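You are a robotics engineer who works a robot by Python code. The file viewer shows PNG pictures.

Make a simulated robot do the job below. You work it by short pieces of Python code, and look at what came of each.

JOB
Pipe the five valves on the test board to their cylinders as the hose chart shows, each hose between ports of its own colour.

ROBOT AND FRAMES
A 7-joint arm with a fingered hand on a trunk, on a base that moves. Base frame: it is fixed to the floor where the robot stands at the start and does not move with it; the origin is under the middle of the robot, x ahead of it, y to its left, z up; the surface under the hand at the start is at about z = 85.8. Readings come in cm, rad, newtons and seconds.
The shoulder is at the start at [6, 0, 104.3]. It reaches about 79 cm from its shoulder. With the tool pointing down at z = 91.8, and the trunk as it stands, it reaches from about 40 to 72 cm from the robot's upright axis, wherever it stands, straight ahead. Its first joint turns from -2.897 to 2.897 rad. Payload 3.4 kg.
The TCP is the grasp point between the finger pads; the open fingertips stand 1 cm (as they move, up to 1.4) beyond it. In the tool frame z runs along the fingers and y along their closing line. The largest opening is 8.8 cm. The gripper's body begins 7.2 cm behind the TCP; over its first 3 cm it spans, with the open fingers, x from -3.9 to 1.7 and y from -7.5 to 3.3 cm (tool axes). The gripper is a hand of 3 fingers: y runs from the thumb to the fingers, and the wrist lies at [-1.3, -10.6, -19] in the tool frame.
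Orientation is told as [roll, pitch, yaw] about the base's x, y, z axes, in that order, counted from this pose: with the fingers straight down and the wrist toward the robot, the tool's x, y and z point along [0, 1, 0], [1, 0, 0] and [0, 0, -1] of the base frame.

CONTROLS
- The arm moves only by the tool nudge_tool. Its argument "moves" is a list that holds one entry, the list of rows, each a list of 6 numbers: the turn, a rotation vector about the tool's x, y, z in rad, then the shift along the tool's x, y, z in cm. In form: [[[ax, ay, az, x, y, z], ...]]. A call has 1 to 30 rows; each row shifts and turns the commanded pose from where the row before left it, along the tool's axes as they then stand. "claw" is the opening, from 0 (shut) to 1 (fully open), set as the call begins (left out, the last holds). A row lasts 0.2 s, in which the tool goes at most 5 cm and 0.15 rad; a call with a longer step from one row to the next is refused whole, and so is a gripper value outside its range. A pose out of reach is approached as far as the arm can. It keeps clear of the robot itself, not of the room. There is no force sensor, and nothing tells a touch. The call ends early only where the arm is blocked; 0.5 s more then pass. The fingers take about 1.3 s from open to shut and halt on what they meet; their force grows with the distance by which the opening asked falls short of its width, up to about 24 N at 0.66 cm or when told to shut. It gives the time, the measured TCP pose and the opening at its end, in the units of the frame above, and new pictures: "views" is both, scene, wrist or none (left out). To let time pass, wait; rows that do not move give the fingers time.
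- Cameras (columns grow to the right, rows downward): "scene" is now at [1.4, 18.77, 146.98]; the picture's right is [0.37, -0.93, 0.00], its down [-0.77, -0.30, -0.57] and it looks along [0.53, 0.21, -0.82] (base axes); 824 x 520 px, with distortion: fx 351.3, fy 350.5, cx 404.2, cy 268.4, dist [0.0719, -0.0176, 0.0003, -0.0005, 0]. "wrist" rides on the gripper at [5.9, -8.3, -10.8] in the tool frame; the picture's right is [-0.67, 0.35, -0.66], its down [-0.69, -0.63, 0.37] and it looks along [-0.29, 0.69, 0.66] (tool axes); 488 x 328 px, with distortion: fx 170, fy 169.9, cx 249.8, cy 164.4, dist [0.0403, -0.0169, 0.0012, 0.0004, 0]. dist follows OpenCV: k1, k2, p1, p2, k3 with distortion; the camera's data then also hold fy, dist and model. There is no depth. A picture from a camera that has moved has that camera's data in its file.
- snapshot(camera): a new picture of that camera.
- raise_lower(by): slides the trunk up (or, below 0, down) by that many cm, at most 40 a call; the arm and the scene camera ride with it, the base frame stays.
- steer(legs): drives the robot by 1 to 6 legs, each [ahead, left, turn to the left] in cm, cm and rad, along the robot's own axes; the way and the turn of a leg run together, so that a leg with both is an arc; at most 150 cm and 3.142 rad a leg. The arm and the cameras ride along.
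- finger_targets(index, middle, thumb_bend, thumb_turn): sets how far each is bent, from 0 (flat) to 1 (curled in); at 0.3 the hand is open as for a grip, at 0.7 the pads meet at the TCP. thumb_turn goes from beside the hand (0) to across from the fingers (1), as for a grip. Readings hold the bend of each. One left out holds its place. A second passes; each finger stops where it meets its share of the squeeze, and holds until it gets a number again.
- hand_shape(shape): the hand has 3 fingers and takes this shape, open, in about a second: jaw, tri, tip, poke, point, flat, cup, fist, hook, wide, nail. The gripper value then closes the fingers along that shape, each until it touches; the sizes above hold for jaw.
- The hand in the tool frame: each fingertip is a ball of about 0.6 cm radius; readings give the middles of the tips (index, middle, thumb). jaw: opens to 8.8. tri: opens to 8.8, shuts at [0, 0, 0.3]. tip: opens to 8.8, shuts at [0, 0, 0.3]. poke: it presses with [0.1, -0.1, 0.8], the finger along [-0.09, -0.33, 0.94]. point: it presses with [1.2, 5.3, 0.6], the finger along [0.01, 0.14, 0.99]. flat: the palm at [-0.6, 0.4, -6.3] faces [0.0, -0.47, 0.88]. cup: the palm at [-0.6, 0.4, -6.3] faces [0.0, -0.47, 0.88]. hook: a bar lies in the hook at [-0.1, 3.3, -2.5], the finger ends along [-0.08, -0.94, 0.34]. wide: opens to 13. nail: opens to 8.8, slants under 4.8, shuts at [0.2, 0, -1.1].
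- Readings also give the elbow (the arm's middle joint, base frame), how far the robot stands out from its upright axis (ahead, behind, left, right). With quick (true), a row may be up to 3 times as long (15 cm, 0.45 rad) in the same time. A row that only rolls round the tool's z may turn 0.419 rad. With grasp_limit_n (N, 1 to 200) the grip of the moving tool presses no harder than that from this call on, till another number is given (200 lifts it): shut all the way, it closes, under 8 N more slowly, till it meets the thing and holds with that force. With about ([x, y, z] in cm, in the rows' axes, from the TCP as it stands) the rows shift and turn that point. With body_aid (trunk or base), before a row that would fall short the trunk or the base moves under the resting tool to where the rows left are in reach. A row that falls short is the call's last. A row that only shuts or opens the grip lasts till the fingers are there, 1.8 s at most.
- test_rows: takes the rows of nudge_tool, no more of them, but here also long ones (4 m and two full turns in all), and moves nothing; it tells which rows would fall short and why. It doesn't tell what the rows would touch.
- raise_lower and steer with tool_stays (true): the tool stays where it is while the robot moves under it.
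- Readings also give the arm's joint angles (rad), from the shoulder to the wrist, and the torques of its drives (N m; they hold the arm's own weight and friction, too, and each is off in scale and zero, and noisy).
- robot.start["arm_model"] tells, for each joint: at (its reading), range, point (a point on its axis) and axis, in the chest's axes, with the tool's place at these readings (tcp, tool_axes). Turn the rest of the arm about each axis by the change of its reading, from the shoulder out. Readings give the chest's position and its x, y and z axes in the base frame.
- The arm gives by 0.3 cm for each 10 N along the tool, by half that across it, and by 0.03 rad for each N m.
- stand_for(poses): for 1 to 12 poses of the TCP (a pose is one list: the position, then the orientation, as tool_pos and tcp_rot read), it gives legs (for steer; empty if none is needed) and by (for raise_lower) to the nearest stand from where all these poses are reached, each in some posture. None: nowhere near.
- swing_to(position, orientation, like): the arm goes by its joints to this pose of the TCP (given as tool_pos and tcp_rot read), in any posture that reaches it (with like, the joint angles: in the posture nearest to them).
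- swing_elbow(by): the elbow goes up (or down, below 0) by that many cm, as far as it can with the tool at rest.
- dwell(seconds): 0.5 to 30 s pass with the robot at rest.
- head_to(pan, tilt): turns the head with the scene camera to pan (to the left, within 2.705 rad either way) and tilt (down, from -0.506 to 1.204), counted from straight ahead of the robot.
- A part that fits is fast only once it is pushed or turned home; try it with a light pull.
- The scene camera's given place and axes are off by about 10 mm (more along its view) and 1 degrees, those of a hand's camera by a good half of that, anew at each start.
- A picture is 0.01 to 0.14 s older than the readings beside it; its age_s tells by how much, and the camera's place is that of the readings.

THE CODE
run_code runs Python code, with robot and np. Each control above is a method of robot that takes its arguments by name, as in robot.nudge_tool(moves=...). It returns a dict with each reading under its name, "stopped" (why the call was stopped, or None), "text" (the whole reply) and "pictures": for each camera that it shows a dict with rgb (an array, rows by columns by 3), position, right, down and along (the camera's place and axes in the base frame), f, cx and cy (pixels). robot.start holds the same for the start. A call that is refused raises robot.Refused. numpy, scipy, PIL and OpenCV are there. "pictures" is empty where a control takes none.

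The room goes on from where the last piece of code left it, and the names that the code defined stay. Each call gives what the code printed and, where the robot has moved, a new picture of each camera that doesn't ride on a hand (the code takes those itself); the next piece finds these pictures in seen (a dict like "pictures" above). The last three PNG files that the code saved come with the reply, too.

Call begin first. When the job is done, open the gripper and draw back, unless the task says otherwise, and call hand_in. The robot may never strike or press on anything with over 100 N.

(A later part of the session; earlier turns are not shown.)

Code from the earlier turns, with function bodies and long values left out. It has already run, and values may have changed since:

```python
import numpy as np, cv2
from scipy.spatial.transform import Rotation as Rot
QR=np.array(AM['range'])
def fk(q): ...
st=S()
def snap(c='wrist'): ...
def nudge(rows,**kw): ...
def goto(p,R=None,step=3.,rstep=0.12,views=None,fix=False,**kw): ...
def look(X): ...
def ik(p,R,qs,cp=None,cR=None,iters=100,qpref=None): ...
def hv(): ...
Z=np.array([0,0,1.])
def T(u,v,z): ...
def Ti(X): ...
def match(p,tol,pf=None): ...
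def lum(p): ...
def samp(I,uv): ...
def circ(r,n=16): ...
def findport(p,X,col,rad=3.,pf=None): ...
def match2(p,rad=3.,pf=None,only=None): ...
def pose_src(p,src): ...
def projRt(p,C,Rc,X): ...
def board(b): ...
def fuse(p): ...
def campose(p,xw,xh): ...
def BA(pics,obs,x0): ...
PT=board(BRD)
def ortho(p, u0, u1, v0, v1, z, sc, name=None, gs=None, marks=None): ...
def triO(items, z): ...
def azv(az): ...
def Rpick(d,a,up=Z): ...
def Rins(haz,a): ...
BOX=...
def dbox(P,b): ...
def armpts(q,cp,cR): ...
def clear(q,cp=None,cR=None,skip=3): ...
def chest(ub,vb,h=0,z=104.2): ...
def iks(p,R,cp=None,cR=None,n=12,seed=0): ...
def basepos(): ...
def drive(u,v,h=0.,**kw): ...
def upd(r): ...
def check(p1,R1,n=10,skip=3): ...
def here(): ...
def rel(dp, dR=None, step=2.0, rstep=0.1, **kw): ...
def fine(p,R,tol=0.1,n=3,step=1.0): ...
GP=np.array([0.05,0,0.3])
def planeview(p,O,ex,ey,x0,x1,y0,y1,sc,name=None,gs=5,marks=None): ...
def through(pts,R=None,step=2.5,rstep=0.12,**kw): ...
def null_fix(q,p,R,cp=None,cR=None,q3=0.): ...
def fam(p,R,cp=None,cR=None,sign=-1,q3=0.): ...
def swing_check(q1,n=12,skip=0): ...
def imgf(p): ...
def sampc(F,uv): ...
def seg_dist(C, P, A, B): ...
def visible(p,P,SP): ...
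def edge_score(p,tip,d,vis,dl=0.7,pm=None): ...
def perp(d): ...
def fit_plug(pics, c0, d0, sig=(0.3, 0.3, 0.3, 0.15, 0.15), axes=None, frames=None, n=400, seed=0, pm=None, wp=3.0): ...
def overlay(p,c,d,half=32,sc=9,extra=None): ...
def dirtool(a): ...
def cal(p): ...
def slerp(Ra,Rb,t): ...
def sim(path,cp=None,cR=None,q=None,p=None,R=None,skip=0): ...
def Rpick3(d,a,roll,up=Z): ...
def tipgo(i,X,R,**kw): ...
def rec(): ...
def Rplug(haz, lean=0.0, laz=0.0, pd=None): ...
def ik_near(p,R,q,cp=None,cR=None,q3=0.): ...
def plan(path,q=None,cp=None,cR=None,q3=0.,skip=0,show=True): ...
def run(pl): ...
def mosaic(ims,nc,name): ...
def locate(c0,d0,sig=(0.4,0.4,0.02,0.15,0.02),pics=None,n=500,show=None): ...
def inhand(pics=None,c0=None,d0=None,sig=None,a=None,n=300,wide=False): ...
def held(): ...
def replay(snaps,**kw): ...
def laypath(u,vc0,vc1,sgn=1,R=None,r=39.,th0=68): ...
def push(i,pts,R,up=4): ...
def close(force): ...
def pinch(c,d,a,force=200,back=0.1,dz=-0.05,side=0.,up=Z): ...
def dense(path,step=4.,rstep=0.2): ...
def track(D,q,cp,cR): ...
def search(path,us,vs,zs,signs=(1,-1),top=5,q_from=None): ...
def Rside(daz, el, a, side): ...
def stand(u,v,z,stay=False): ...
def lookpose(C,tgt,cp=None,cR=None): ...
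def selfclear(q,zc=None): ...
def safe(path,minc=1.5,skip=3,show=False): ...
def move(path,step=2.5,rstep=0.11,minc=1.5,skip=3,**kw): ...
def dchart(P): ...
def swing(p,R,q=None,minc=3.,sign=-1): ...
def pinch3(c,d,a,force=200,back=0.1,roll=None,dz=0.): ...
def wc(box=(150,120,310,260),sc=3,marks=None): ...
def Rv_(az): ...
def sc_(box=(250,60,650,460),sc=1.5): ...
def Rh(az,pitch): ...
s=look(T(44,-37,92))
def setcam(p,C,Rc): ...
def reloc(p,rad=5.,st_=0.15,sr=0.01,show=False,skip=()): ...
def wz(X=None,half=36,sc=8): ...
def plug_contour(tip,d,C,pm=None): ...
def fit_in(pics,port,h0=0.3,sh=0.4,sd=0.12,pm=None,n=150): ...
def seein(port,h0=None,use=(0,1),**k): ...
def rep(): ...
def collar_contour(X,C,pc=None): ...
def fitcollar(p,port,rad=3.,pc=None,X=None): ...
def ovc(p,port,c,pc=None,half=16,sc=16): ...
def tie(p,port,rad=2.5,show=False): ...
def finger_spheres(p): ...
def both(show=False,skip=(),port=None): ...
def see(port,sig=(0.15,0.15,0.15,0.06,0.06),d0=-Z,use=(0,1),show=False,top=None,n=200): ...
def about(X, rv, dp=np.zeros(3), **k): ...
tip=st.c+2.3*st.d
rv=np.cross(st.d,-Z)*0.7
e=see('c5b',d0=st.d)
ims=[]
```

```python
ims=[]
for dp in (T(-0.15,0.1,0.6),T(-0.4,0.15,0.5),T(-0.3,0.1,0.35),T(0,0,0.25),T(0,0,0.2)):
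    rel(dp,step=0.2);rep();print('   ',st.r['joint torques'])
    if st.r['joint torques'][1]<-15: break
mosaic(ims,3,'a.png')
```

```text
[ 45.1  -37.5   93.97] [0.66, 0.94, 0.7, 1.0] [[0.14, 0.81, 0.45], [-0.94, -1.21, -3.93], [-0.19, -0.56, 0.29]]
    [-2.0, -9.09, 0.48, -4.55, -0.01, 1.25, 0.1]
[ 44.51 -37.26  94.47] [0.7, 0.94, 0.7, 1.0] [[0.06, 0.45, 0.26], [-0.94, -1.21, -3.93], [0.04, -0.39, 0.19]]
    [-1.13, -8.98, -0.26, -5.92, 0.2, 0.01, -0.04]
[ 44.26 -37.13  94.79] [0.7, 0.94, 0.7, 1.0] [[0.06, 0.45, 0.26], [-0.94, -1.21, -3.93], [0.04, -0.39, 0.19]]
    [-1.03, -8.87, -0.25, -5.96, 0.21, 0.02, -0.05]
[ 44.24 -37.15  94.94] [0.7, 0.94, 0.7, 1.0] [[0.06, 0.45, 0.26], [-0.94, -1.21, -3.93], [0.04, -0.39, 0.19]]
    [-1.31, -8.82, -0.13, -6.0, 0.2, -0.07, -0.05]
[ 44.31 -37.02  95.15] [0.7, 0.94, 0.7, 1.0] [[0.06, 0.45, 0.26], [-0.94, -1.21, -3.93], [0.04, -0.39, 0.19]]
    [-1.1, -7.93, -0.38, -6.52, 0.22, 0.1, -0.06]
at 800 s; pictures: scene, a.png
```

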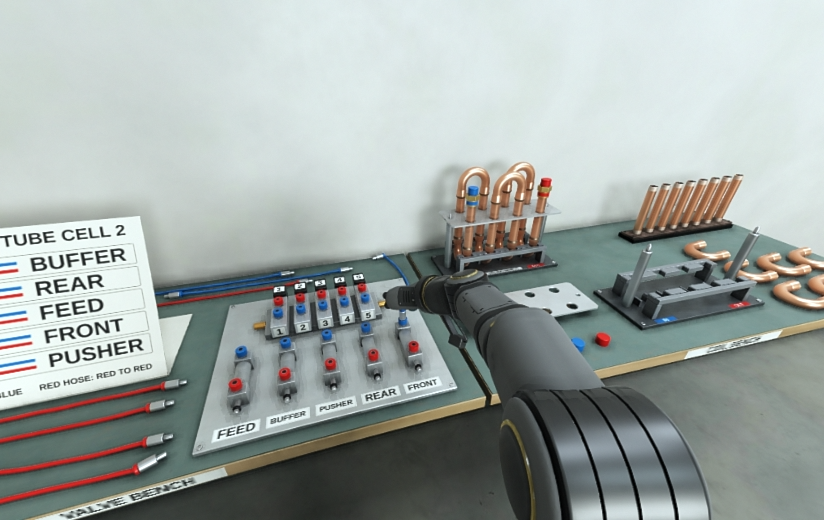

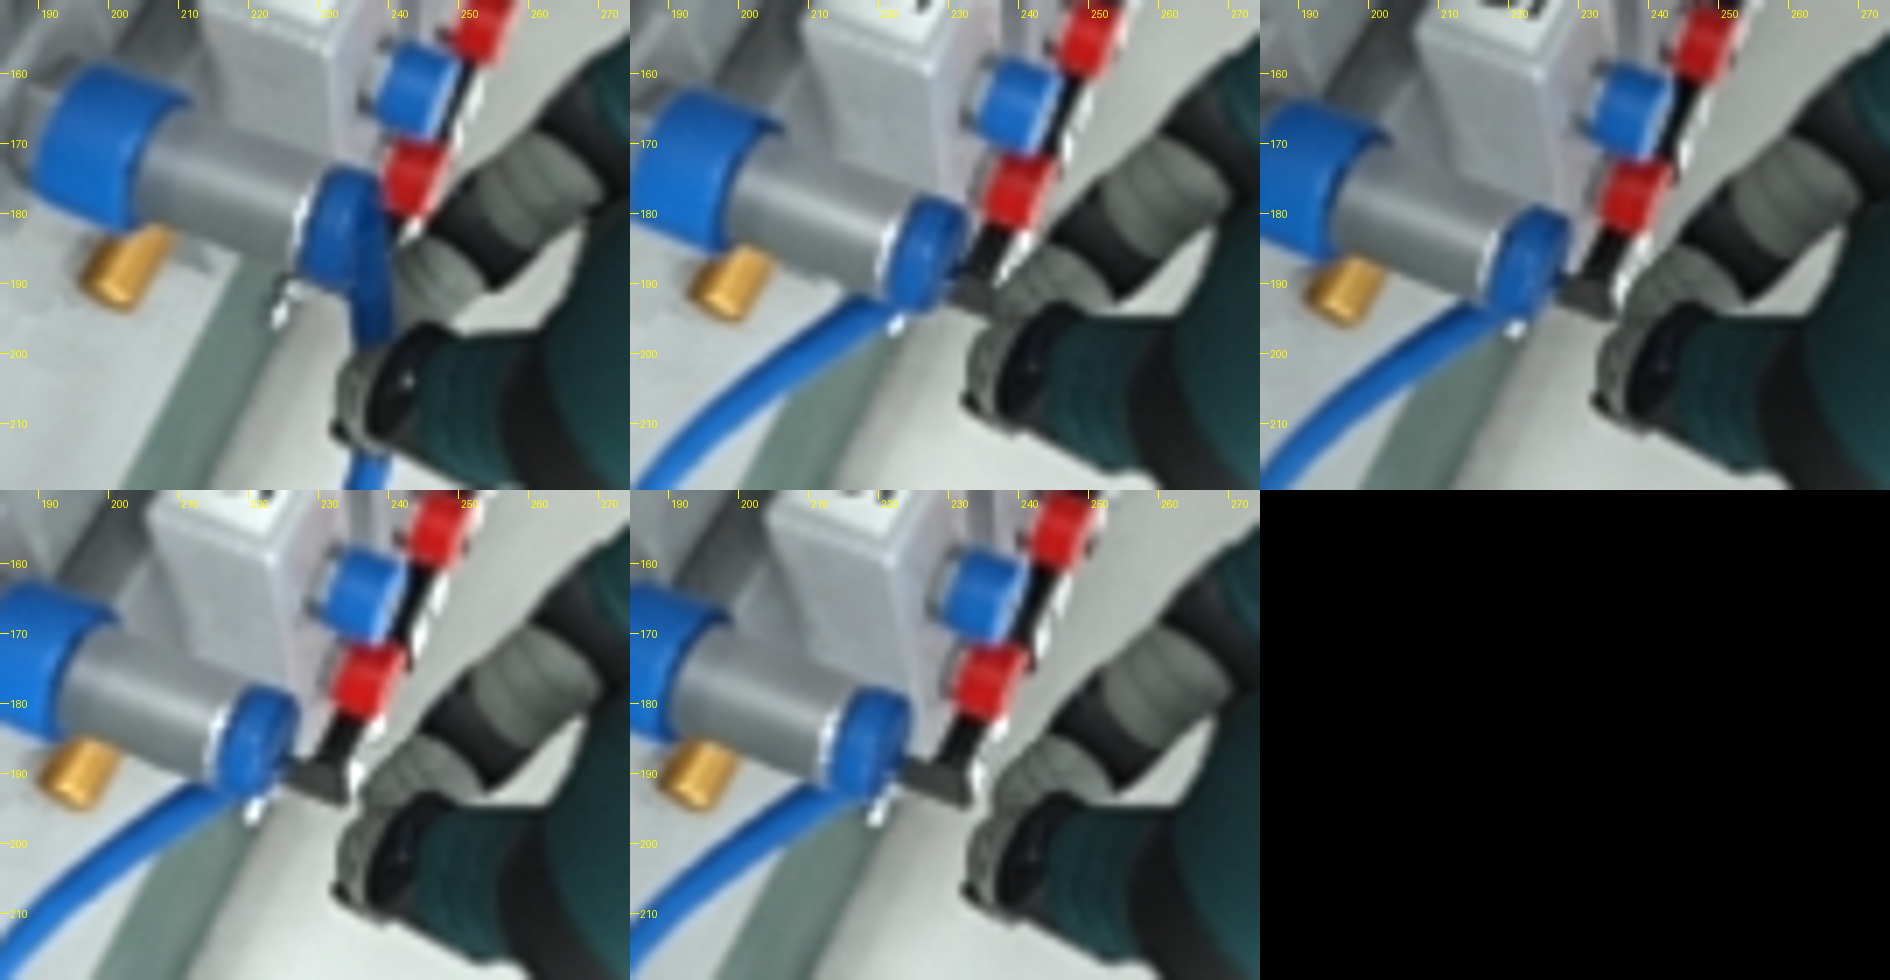

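```python
ims=[]
rel(Z*2.5,step=1.0)
upd(robot.hand_shape(shape='tip'));nudge([[0]*6]*3,claw=0.28,grasp_limit_n=4);upd(robot.dwell(seconds=1.));print(st.r['fingertips'])
R=Rh(160,40);X=PT['c5b']+Z*1.3
move([(X+Z*3-R@GP,R)],step=1,rstep=0.06);fine(X-R@GP,R,n=2);rep()
print('gap',close(4));rep();print('   ',st.r['joint torques'])
for i in range(3):
    rel(Z*0.3,step=0.15);rep();print('   ',st.r['joint torques'])
nudge([[0]*6]*3,claw=0.3);rel(Z*4,step=1);rep()
mosaic(ims,3,'a.png')
```

```text
[[-0.06, 1.85, 0.25], [-0.73, -0.31, -4.12], [0.07, -1.95, 0.24]]
[ 43.85 -36.98  91.94] [0.59, 0.93, 0.58, 1.0] [[-0.06, 1.85, 0.25], [-0.73, -0.31, -4.12], [0.07, -1.95, 0.24]]
gap 2.24
[ 43.86 -36.94  91.92] [0.64, 0.98, 0.65, 1.0] [[0.02, 1.09, 0.35], [-0.72, -0.33, -4.61], [-0.05, -1.15, 0.13]]
    [-0.3, -9.61, -0.96, -6.11, 0.1, -0.4, -0.09]
[ 43.96 -36.97  91.99] [0.64, 0.98, 0.65, 1.0] [[0.02, 1.09, 0.35], [-0.72, -0.33, -4.61], [0.11, -1.06, 0.25]]
    [-0.86, -11.93, -0.58, -7.7, 0.34, -0.71, -0.1]
[ 44.01 -37.06  92.46] [0.64, 0.98, 0.65, 1.0] [[0.02, 1.09, 0.35], [-0.72, -0.33, -4.61], [0.11, -1.06, 0.25]]
    [-0.39, -12.39, -0.93, -8.21, 0.37, -0.56, -0.11]
[ 43.96 -37.    92.73] [0.64, 0.98, 0.65, 1.0] [[0.02, 1.09, 0.35], [-0.72, -0.33, -4.61], [0.11, -1.06, 0.25]]
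    [-0.29, -12.25, -0.99, -8.27, 0.36, -0.62, -0.11]
[ 44.16 -36.98  96.71] [0.58, 0.93, 0.57, 1.0] [[0.02, 1.9, 0.24], [-0.72, -0.27, -3.91], [-0.03, -1.97, 0.19]]
at 817 s; pictures: scene, a.png
```

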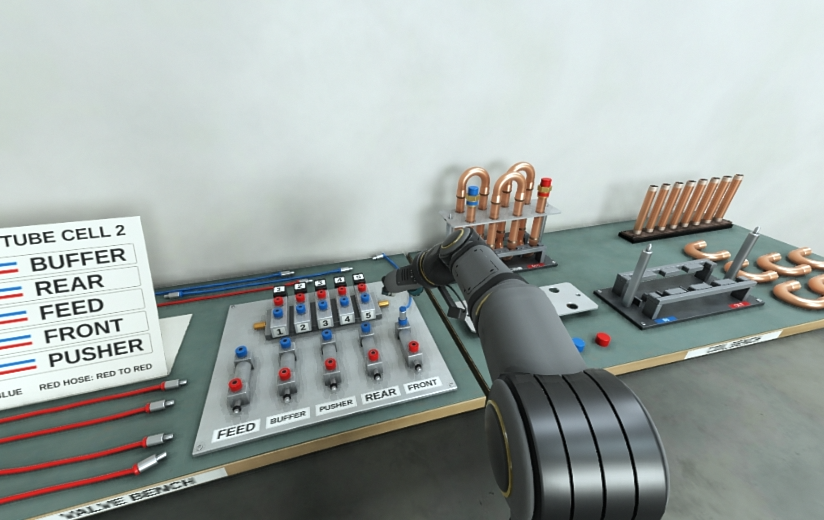

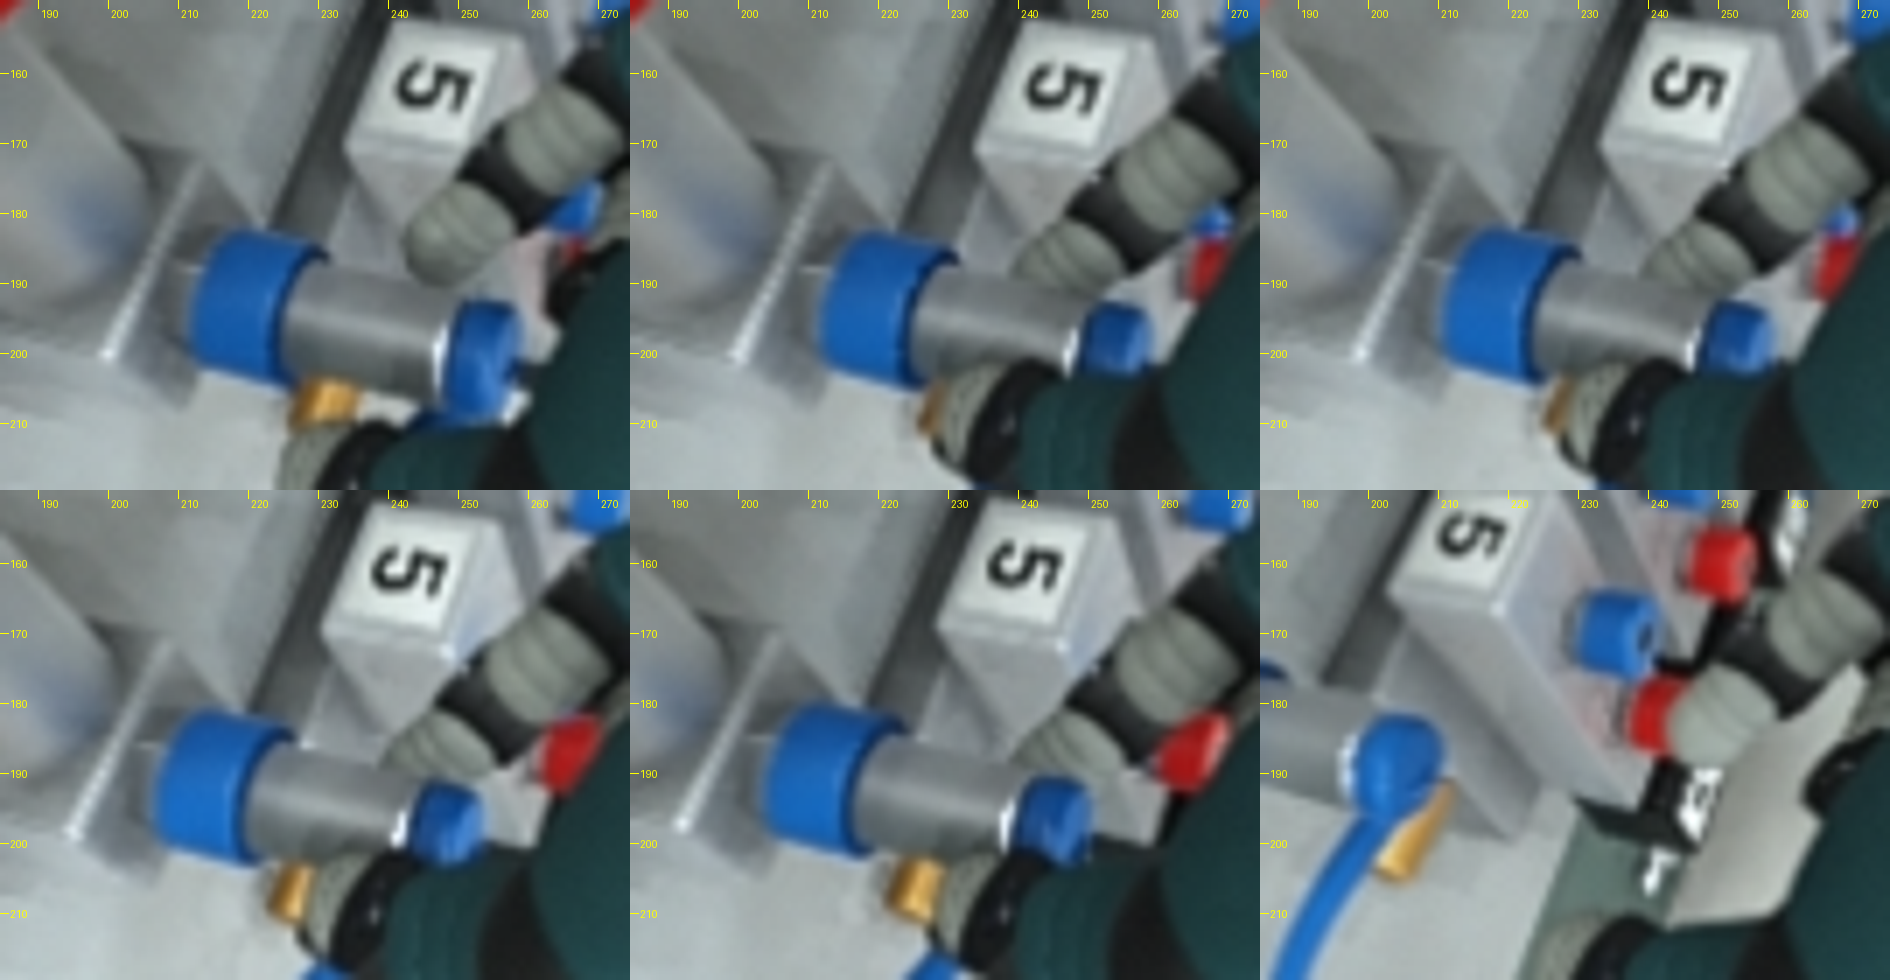

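```python
move([(T(46,-37,104),Rh(150,25)),(T(52,-34,108),Rv_(100))],step=2,rstep=0.1)
stand(6,-35,108,stay=True);print(st.q,Ti(st.p))
move([(T(68,-36,100),Rv_(90))]);here();s=cal(look(T(60,-30,88)))
mosaic([ortho(s,40,82,-48,-10,85.5,22),ortho(st.wp,62,82,-46,-24,85.6,42)],2,'a.png');print(st.q)
```

```text
UNREACHABLE at [ 49.6 -35.2 106.4] [ 0.01  0.78 -0.4   0.32  0.61  1.41 -0.67] 0.45
Traceback (most recent call last):
  File "code133", line 1, in <module>
    move([(T(46,-37,104),Rh(150,25)),(T(52,-34,108),Rv_(100))],step=2,rstep=0.1)
    ~~~~^^^^^^^^^^^^^^^^^^^^^^^^^^^^^^^^^^^^^^^^^^^^^^^^^^^^^^^^^^^^^^^^^^^^^^^^
  File "code86", line 18, in move
    if not safe(path,minc,skip): raise RuntimeError('path refused')
                                 ^^^^^^^^^^^^^^^^^^^^^^^^^^^^^^^^^^
RuntimeError: path refused
at 817 s; pictures: none, as the robot has not moved
```

```python
import time
t0=time.time();D=dense([(st.p,st.R),(T(46,-37,104),Rh(150,25)),(T(52,-34,108),Rv_(100))]);r=track(D,st.q,st.cp,st.cR);print(len(D),time.time()-t0)
t0=time.time();fam(st.p,st.R,sign=1);print(time.time()-t0)
```

```text
8 0.01934504508972168
0.08295392990112305
at 817 s; pictures: none, as the robot has not moved
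```

```python
def trackq(seq,q,skip=3):
    # seq of (p,R,cp,cR); keeps the elbow near q3=0 as the real arm roughly does
    m=9;s6=9;qs=[];cl=(99,)
    for i,(p_,R_,cp,cR) in enumerate(seq):
        q,e=ik(p_,R_,q,cp,cR,15)
        if e>0.1: return None
        m=min(m,(q-QR[:,0])[[0,1,2,4,5,6]].min(),(QR[:,1]-q).min(),q[3]-0.35);s6=min(s6,abs(q[5]));qs.append(q)
        if m<0.02: return None
    for i in list(range(0,len(seq),2))+[len(seq)-1]:
        cl=min(cl,clear(qs[i],seq[i][2],seq[i][3],skip=skip),(selfclear(qs[i],seq[i][2][2])+1,'self'))
    return m,s6,cl,np.array(qs)
def standseq(u,v,z):
    b=basepos();z0=st.cp[2];pts=[(b[0],b[1],z0)]
    if z>z0: pts.append((b[0],b[1],z))
    pts.append((u,v,max(z,z0)));pts.append((u,v,z));seq=[]
    for a,c in zip(pts[:-1],pts[1:]):
        a,c=np.array(a),np.array(c);n=int(np.ceil(np.linalg.norm(c-a)/6))
        for t in np.linspace(0,1,n+1)[1:]:
            x=a+(c-a)*t;seq.append((st.p,st.R,*chest(x[0],x[1],0,x[2])))
    return seq
def pscore(r,minc):
    m,s6,cl,qs=r;sw=np.abs(np.sin(qs[:,1])*np.sin(qs[:,2])).max()
    return min(m,0.35)/0.35+min(s6,0.45)/0.45-sw-(10 if cl[0]<minc else 0)
def beststand(path,minc=1.5,skip=3,us=(-22,-15,-8,-1,6),dvs=(-22,-14,-7,0,7,14,22),zs=(84,93,102,111),extra=None,show=3):
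    D=dense([(st.p,st.R)]+list(path));b=basepos();vm=np.mean([Ti(p)[1] for p,_ in D[len(D)//2:]]);out=[]
    for u in us:
      for v in sorted(set(float(np.clip(round(vm+dv),-38,46)) for dv in dvs)):
        for z in zs:
            cp,cR=chest(u,v,0,z);ok=True
            for p_,R_ in (D[0],D[-1],D[len(D)//2]):
                w=p_+R_@np.array([-1.3,-14.2,-25.4])-(cp+cR@[6,0,0])
                if np.linalg.norm(w)>62: ok=False
            if not ok: continue
            r=trackq(standseq(u,v,z)+[(p_,R_,cp,cR) for p_,R_ in D[1:]],st.q,skip)
            if r is None: continue
            sc=pscore(r,minc)-0.004*np.linalg.norm([u-b[0],v-b[1],z-st.cp[2]])+(extra(u,v,z) if extra else 0)
            out.append((round(sc,2),(u,v,z),round(r[0],2),round(r[1],2),r[2],r[3][-1].round(2)))
    out.sort(key=lambda x:-x[0])
    for o in out[:show]: print(*o)
    return out
def go(path,minc=1.5,skip=3,also=(),force=False,step=2.5,rstep=0.11,**kw):
    full=list(path)+list(also);D=dense([(st.p,st.R)]+full)
    r=trackq([(p_,R_,st.cp,st.cR) for p_,R_ in D[1:]],st.q,skip)
    if force or r is None or pscore(r,minc)<0.9:
        o=beststand(full,minc,skip,show=1,**kw)
        if not o or o[0][0]<0: raise RuntimeError('no stand')
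        if force or r is None or o[0][0]>pscore(r,minc): stand(*o[0][1],stay=True)
    move(path,step=step,rstep=rstep,minc=minc,skip=skip)
t0=time.time()
go([(T(46,-37,104),Rh(150,25)),(T(52,-34,108),Rv_(100)),(T(68,-36,100),Rv_(90))]);print(time.time()-t0,st.q)
here();s=cal(look(T(60,-30,88)))
mosaic([ortho(s,40,82,-48,-10,85.5,22),ortho(st.wp,62,82,-46,-24,85.6,42)],2,'a.png')
```

```text
1.79 (6, -21.0, 93) 0.37 0.73 (np.float64(6.721301750980814), 'self') [ 0.25  0.61 -0.18  0.87  0.37  1.08 -0.44]
base [  6.143 -21.046   0.005]
through err [-0.286  0.865 -0.29 ]
Traceback (most recent call last):
  File "code135", line 50, in <module>
    go([(T(46,-37,104),Rh(150,25)),(T(52,-34,108),Rv_(100)),(T(68,-36,100),Rv_(90))]);print(time.time()-t0,st.q)
    ~~^^^^^^^^^^^^^^^^^^^^^^^^^^^^^^^^^^^^^^^^^^^^^^^^^^^^^^^^^^^^^^^^^^^^^^^^^^^^^^^
  File "code135", line 48, in go
    move(path,step=step,rstep=rstep,minc=minc,skip=skip)
    ~~~~^^^^^^^^^^^^^^^^^^^^^^^^^^^^^^^^^^^^^^^^^^^^^^^^
  File "code86", line 20, in move
    if np.linalg.norm(st.p-path[-1][0])>0.9: raise RuntimeError('fell short')
                                             ^^^^^^^^^^^^^^^^^^^^^^^^^^^^^^^^
RuntimeError: fell short
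at 828 s; pictures: scene
```

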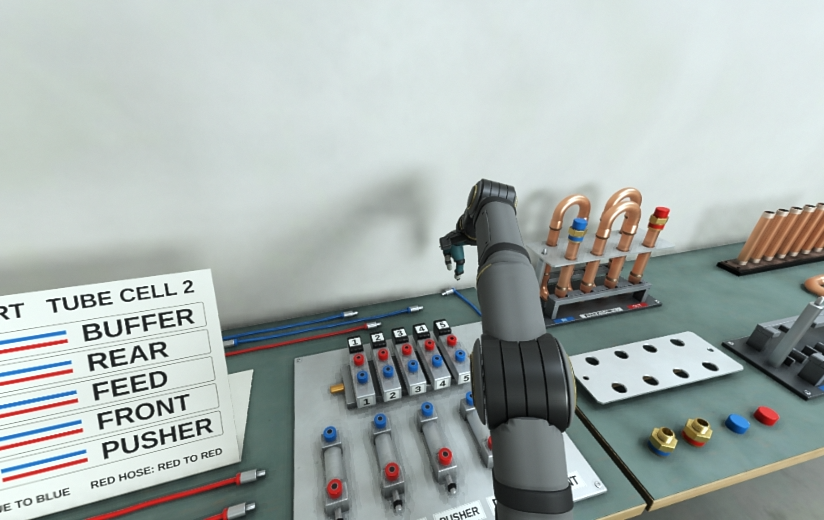

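```python
def move(path,step=2.5,rstep=0.11,minc=1.5,skip=3,**kw):
    if not safe(path,minc,skip): raise RuntimeError('path refused')
    grp=[];L=0;p0=st.p
    for i,w in enumerate(path):
        grp.append(w);L+=np.linalg.norm(w[0]-p0);p0=w[0]
        if L>12 or i==len(path)-1:
            r=through(grp,step=step,rstep=rstep,**kw);e=np.linalg.norm(st.p-w[0]);grp=[];L=0
            if r['stopped'] or e>2.: raise RuntimeError('fell short %s %.1f'%(r['stopped'],e))
    if e>0.35: goto(*path[-1],step=1.)
here();s=cal(look(T(60,-30,88)))
mosaic([ortho(s,40,82,-48,-10,85.5,22),ortho(st.wp,62,82,-46,-24,85.6,42)],2,'a.png')
```

```text
at 829 s; pictures: scene, a.png
```

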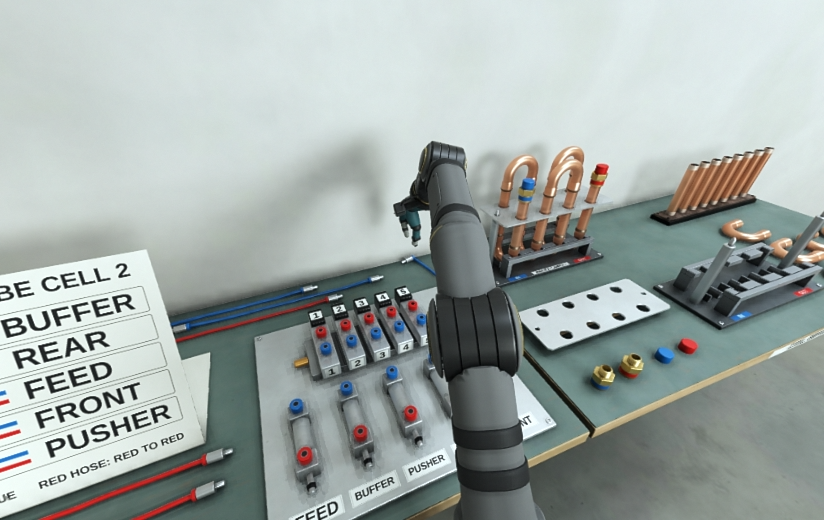

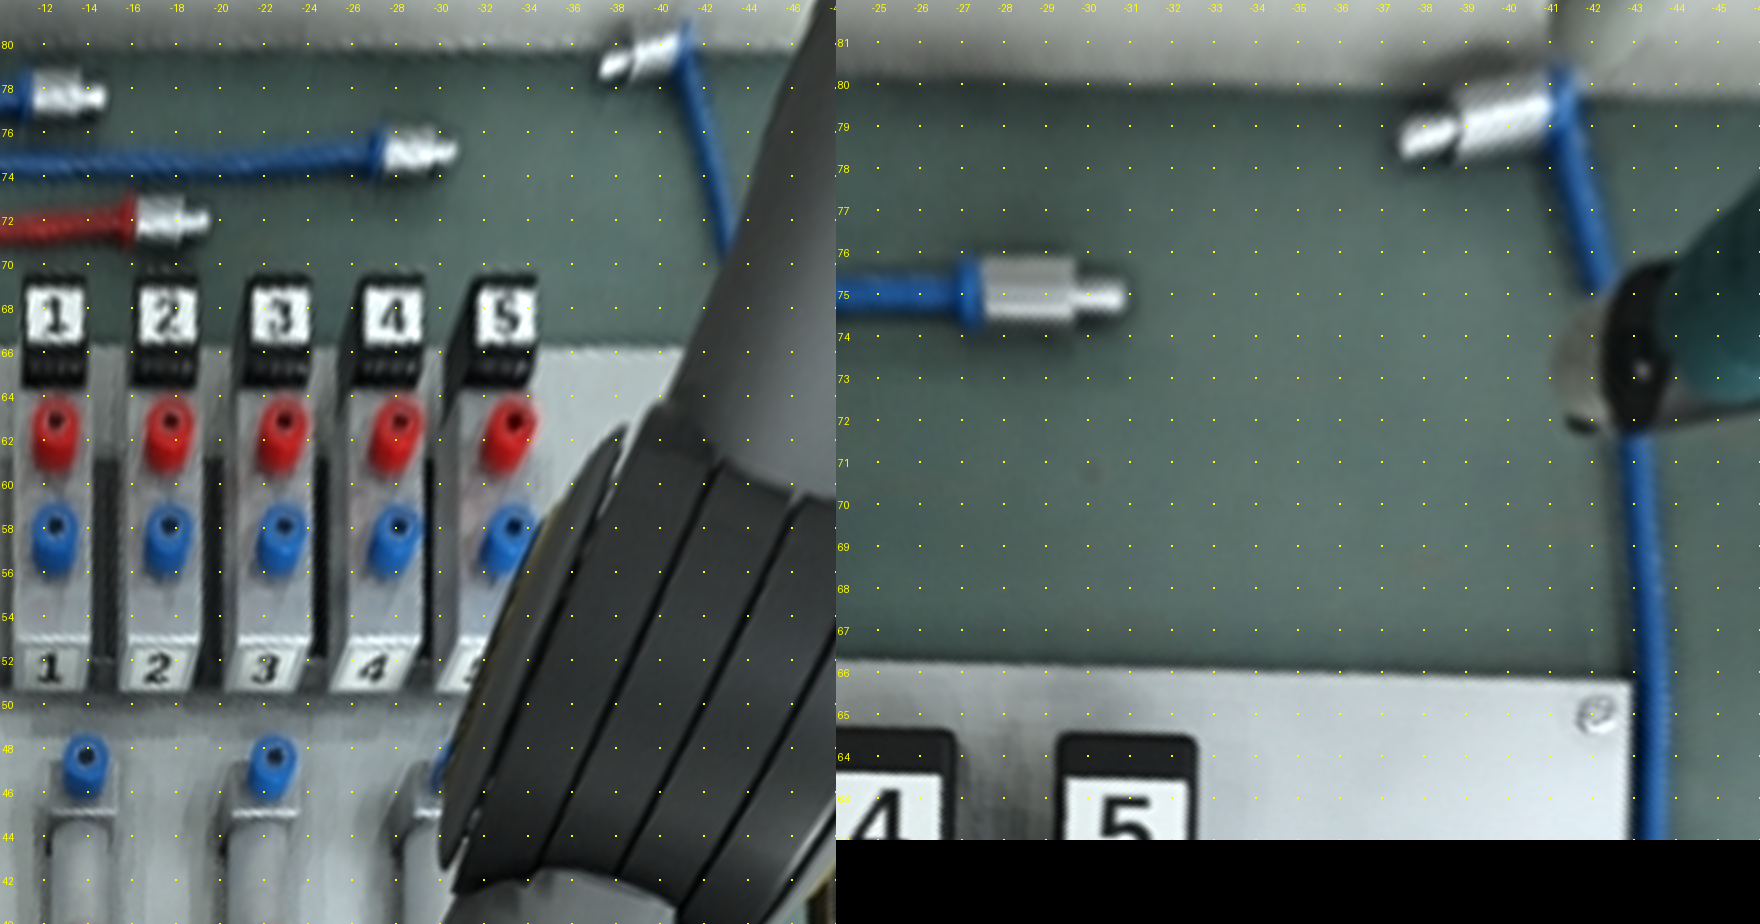

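```python
BOX['wall']=([80.3,-200,0],[200,200,300])
d=azv(12);c=T(74.6,-42.35,85.6);Rp=Rpick(d,60)
lay=[(c+Z*6-Rp@GP,Rp),(T(71,-38,92),Rpick(azv(50),75)),(T(69.3,-33.5,91),Rv_(80)),(T(69,-35.5,86),Rv_(80))]
go([(T(68,-39,97),Rpick(azv(40),70)),(c+Z*5-Rp@GP,Rp)],also=[(c-Rp@GP+Z*0.9,Rp)]+lay[:3],minc=1.0)
here();mosaic([ortho(st.wp,68,82,-48,-34,85.45,50,marks=[c]),wc((100,60,340,260),3)],2,'a.png');print(st.q)
```

```text
through err [ 0.488  0.355 -0.005]
[-0.127  0.845 -0.763  1.054  0.26   0.637  1.143]
at 833 s; pictures: scene, a.png
```

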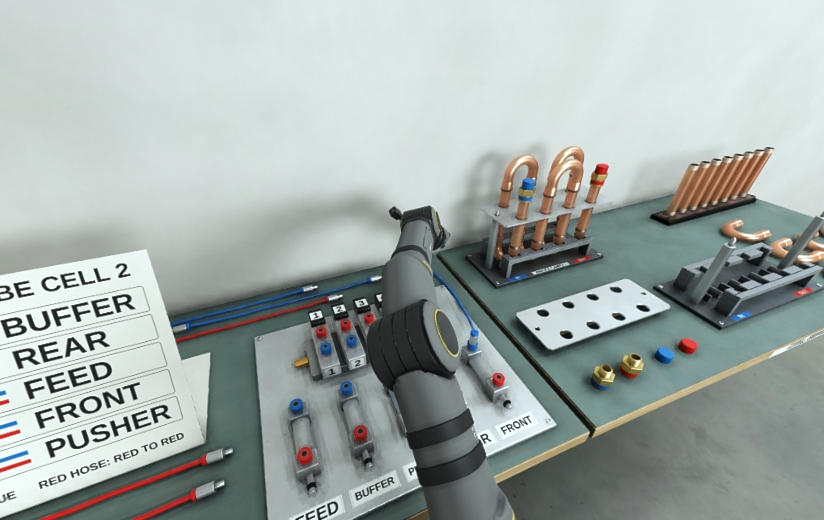

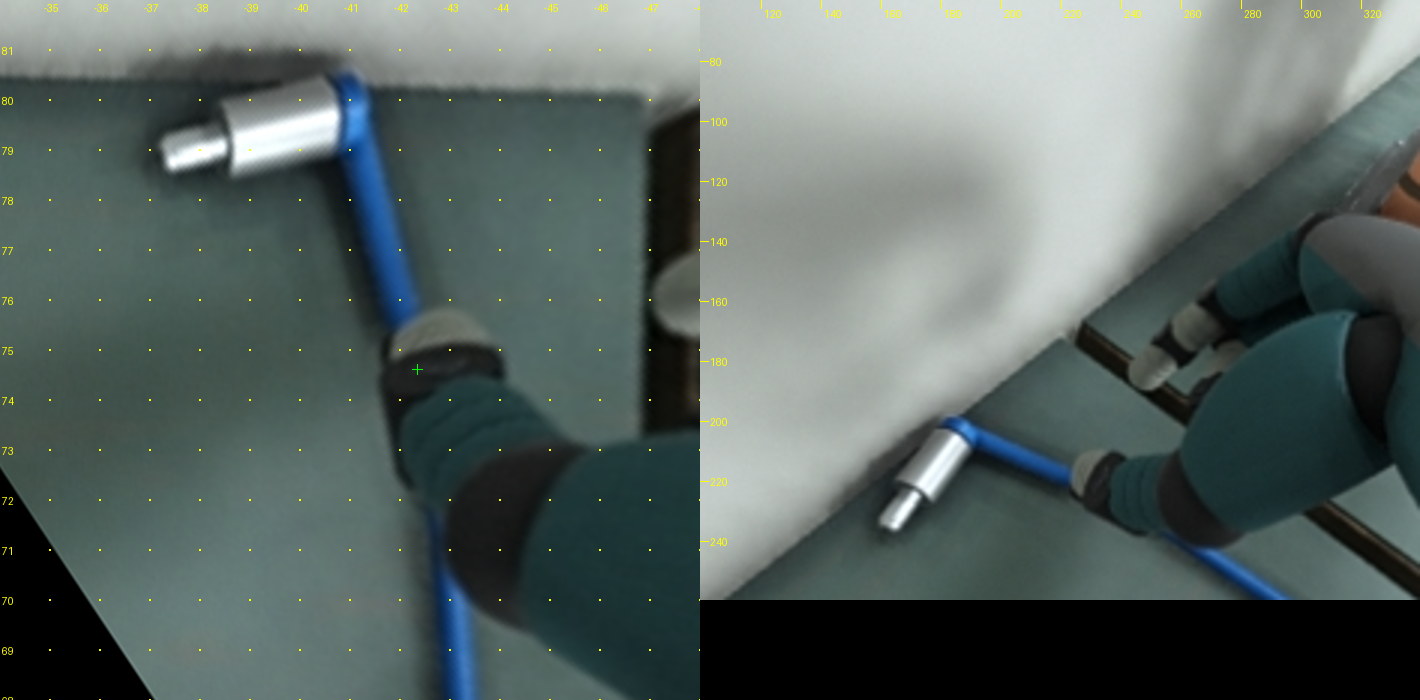

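```python
r=pinch(T(74.6,-42.3,85.62),d,60,force=12,back=0,dz=0)
ims=[]
if r is not None:
    move([(T(73.5,-42,91),Rp)],step=1,minc=-0.6);ims.append(wc((120,100,320,280),3))
    move([(T(71,-38,92),Rpick(azv(50),75)),(T(69.3,-33.,91),Rv_(80))],step=1,rstep=0.08);ims.append(wc((120,100,320,280),3))
    s=cal(snap('scene'));ims.append(ortho(s,40,82,-50,-16,86,14))
mosaic(ims,3,'a.png');print(st.q)
```

```text
pinch err [ 0.046  0.015 -0.215] [-0.138  0.902 -0.75   1.121  0.274  0.541  1.18 ]
BLOCKED, not closing
Traceback (most recent call last):
  File "code138", line 7, in <module>
    mosaic(ims,3,'a.png');print(st.q)
    ~~~~~~^^^^^^^^^^^^^^^
  File "code63", line 4, in mosaic
    W=max(sum(i.size[0] for i in r) for r in rows);H=sum(max(i.size[1] for i in r) for r in rows)
ValueError: max() iterable argument is empty
at 837 s; pictures: scene
```

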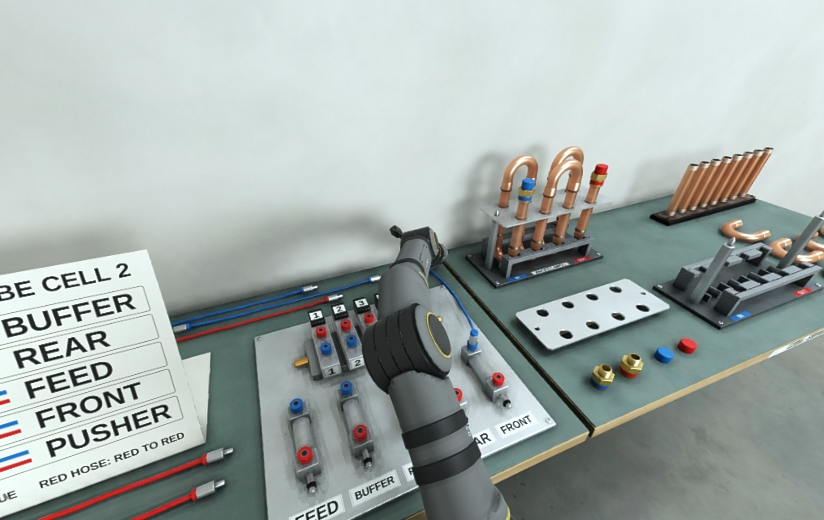

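```python
def Fest(t0):
    # force of the surroundings on the tool (base frame), from the change of drive torques since t0
    p,R,pts,ax=fk(st.q);J=np.cross(ax,p-pts).T/100.;dt=np.array(st.r['joint torques'])-t0;w=np.array([1,1,1,1,2,2,2.])
    return -st.cR@np.linalg.lstsq(J.T*w[:,None],dt*w,rcond=None)[0]
def tq(): return np.array(st.r['joint torques'])
im=wc((180,140,300,240),7);t1=tq();print(Ti(st.fp),t1)
for i in range(3):
    rel(Z*0.2,step=0.2);here();print(Ti(st.fp).round(2),tq(),Ti(Fest(t1)).round(1))
im.save('a.png')
```

```text
[ 74.362 -42.345  86.07 ] [-1.88 -9.56 -0.93 -2.66 -0.04  0.29 -0.23]
[ 74.39 -42.33  86.06] [ -1.84 -10.62  -1.58  -4.18  -0.05   0.18  -0.14] [ 0.1 -0.1 -2.3]
[ 74.53 -42.3   86.07] [ -1.87 -13.19  -1.88  -4.42  -0.05  -0.27  -0.19] [ 2.1 -1.  -6.1]
[ 74.53 -42.23  86.23] [ -0.93 -14.94  -2.86  -5.4   -0.09  -0.73  -0.08] [ 1.8  0.3 -8.9]
at 840 s; pictures: scene, a.png
```

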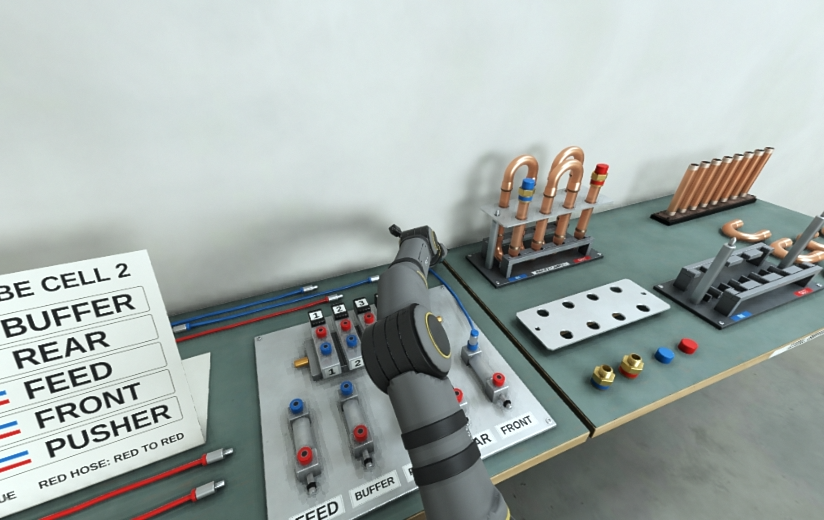

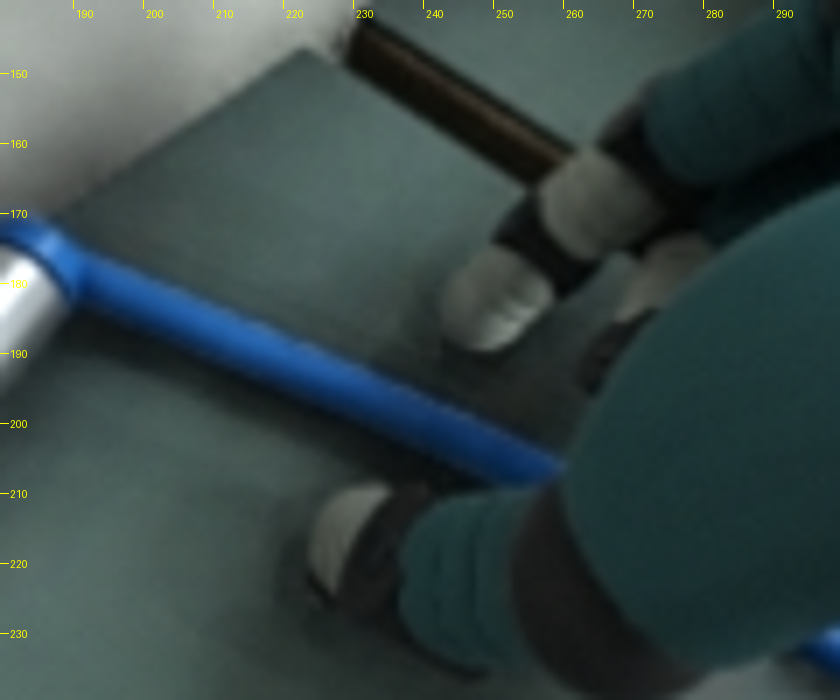

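```python
rel(-Z*0.15,step=0.15);print('gap',close(12))
ims=[]
move([(T(73.5,-42,91),Rp)],step=1,minc=-0.6);ims.append(wc((120,100,320,280),3))
move([(T(71,-38,92),Rpick(azv(50),75)),(T(69.3,-33.,91),Rv_(80))],step=1,rstep=0.08);ims.append(wc((120,100,320,280),3))
s=cal(snap('scene'));ims.append(ortho(s,40,82,-50,-16,86,14))
mosaic(ims,3,'a.png');print(st.q)
```

```text
gap -0.12
through err [-0.35  -0.264 -0.2  ]
[ 0.147  0.565 -0.175  1.21   0.251  0.738 -0.265]
at 853 s; pictures: scene, a.png
```

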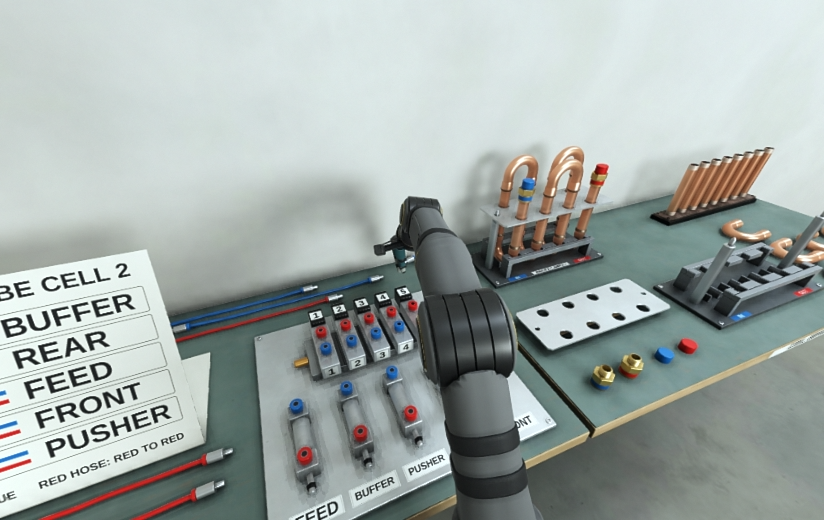

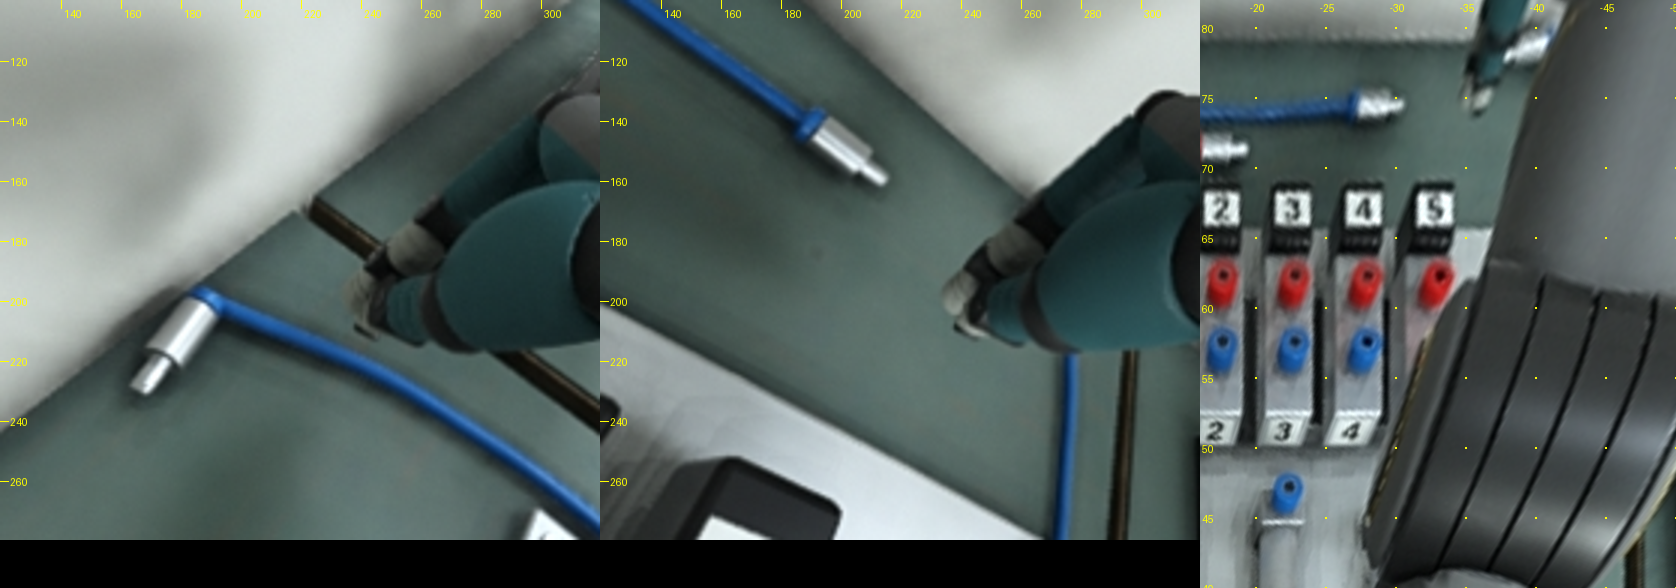

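```python
def gap():
    t=np.array(st.r['fingertips']);return t[0][1]-t[2][1]
def touch(maxd=1.6,thr=3.5,step=0.2,back=0.2):
    rel(-Z*step,step=step);t0=tq();z0=st.p[2];d=step
    while d<maxd:
        rel(-Z*step,step=step);d+=step;F=Fest(t0)[2]
        if F>thr:
            rel(Z*back,step=back);here();print('touch at z %.2f F %.1f'%((st.fp+st.fR@GP)[2],F));return True
    here();print('no touch; z %.2f'%(st.fp+st.fR@GP)[2]);return False
def openp(w=0.26):
    if st.r['shape']!='tip': upd(robot.hand_shape(shape='tip'))
    nudge([[0]*6]*2,claw=w)
    for i in range(4):
        if abs(gap()-(1.2+8.8*w))<0.45: break
        upd(robot.dwell(seconds=0.6))
def grab(c,Rp,force,zs=85.,maxd=1.5):
    # c: point between the fingertips (x,y used); zs: surface height
    X=np.array([c[0],c[1],zs+0.6]);goto(X+Z*2.5-Rp@GP,Rp,step=1.5);fine(X+Z*1.1-Rp@GP,Rp,tol=0.1,n=3)
    touch(maxd);z=(st.fp+st.fR@GP)[2];e=X-(st.fp+st.fR@GP);print('err',Ti(e).round(2))
    if z>zs+1.05: print('BLOCKED');return False
    g=close(force);print('gap %.2f'%g,st.r['fingertips']);return g>1.1
openp(0.24)
d=azv(12);c=T(77.55,-41.6,85.6);Rp=Rpick(d,68)
move([(T(72,-39,92),Rpick(azv(40),70)),(c+Z*4-Rp@GP,Rp)],minc=0.3)
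here();mosaic([ortho(st.wp,70,82,-47,-35,85.6,50,marks=[c]),wc((100,60,340,260),3)],2,'a.png');print(st.q)
```

```text
UNREACHABLE at [ 77.4 -41.6  89.9] [ 0.16  1.24 -0.7   0.17  0.22  1.16  1.28] 0.41
Traceback (most recent call last):
  File "code141", line 24, in <module>
    move([(T(72,-39,92),Rpick(azv(40),70)),(c+Z*4-Rp@GP,Rp)],minc=0.3)
    ~~~~^^^^^^^^^^^^^^^^^^^^^^^^^^^^^^^^^^^^^^^^^^^^^^^^^^^^^^^^^^^^^^
  File "code136", line 2, in move
    if not safe(path,minc,skip): raise RuntimeError('path refused')
                                 ^^^^^^^^^^^^^^^^^^^^^^^^^^^^^^^^^^
RuntimeError: path refused
at 857 s; pictures: scene
```

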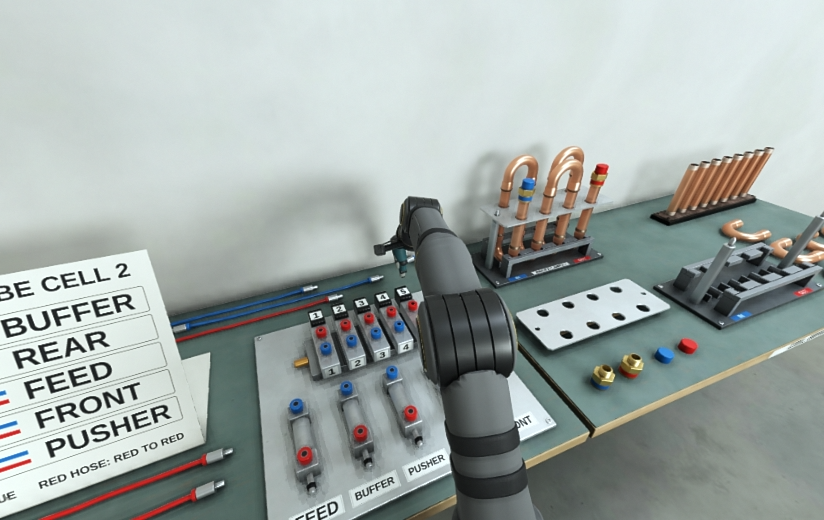

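```python
Rp=Rpick(azv(18),63)
go([(T(72,-39,92),Rpick(azv(40),70)),(c+Z*4-Rp@GP,Rp)],also=[(c+Z*1.0-Rp@GP,Rp)],minc=0.3,force=True,zs=(88,93,98,104))
here();mosaic([ortho(st.wp,70,82,-47,-35,85.6,50,marks=[c]),wc((100,60,340,260),3)],2,'a.png');print(st.q)
```

```text
1.45 (6, -34.0, 88) 0.38 0.7 (2.5, 'rack', 3) [-0.28  0.91 -0.67  0.85  0.05  0.86  1.4 ]
base [  6.233 -33.969   0.007]
through err [ 0.358  0.329 -0.095]
[-0.251  0.873 -0.654  0.812  0.04   0.883  1.333]
at 865 s; pictures: scene, a.png
```

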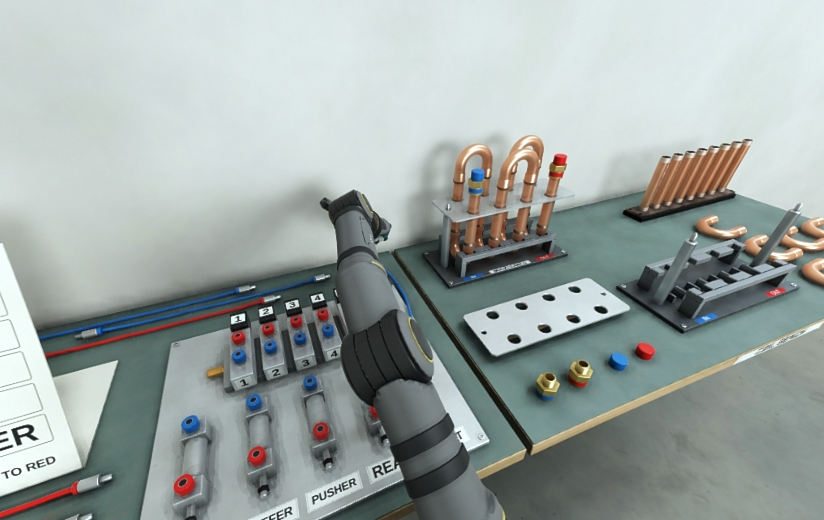

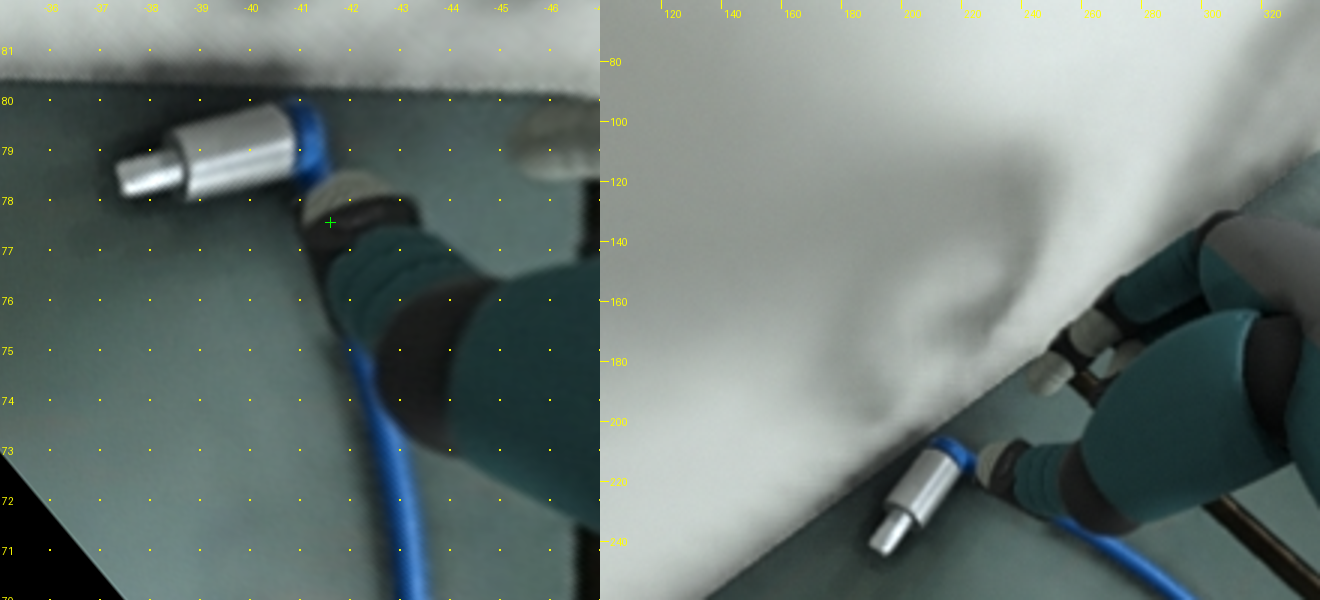

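```python
ok=grab(T(77.3,-41.65,0),Rp,12)
ims=[wc((170,130,300,250),4.5)]
if ok:
    move([(T(75.5,-41.5,89),Rp)],step=0.8,minc=-0.8);ims.append(wc((170,130,300,250),4.5));print(gap())
    move([(T(72,-38,91.5),Rpick(azv(50),75)),(T(69.5,-31.,91),Rv_(80))],step=1,rstep=0.08);ims.append(wc((120,100,320,280),3));print(gap())
mosaic(ims,3,'a.png');print(st.q)
```

```text
touch at z 85.86 F 4.7
err [ 0.02  0.16 -0.26]
gap 1.14 [[0.09, 0.51, 0.38], [-0.64, -0.33, -4.68], [-0.03, -0.63, 0.38]]
0.35
through err [-0.264 -0.11  -0.43 ]
0.030000000000000002
[-0.213  0.508 -0.246  1.164  0.017  0.843  0.164]
at 884 s; pictures: scene, a.png
```

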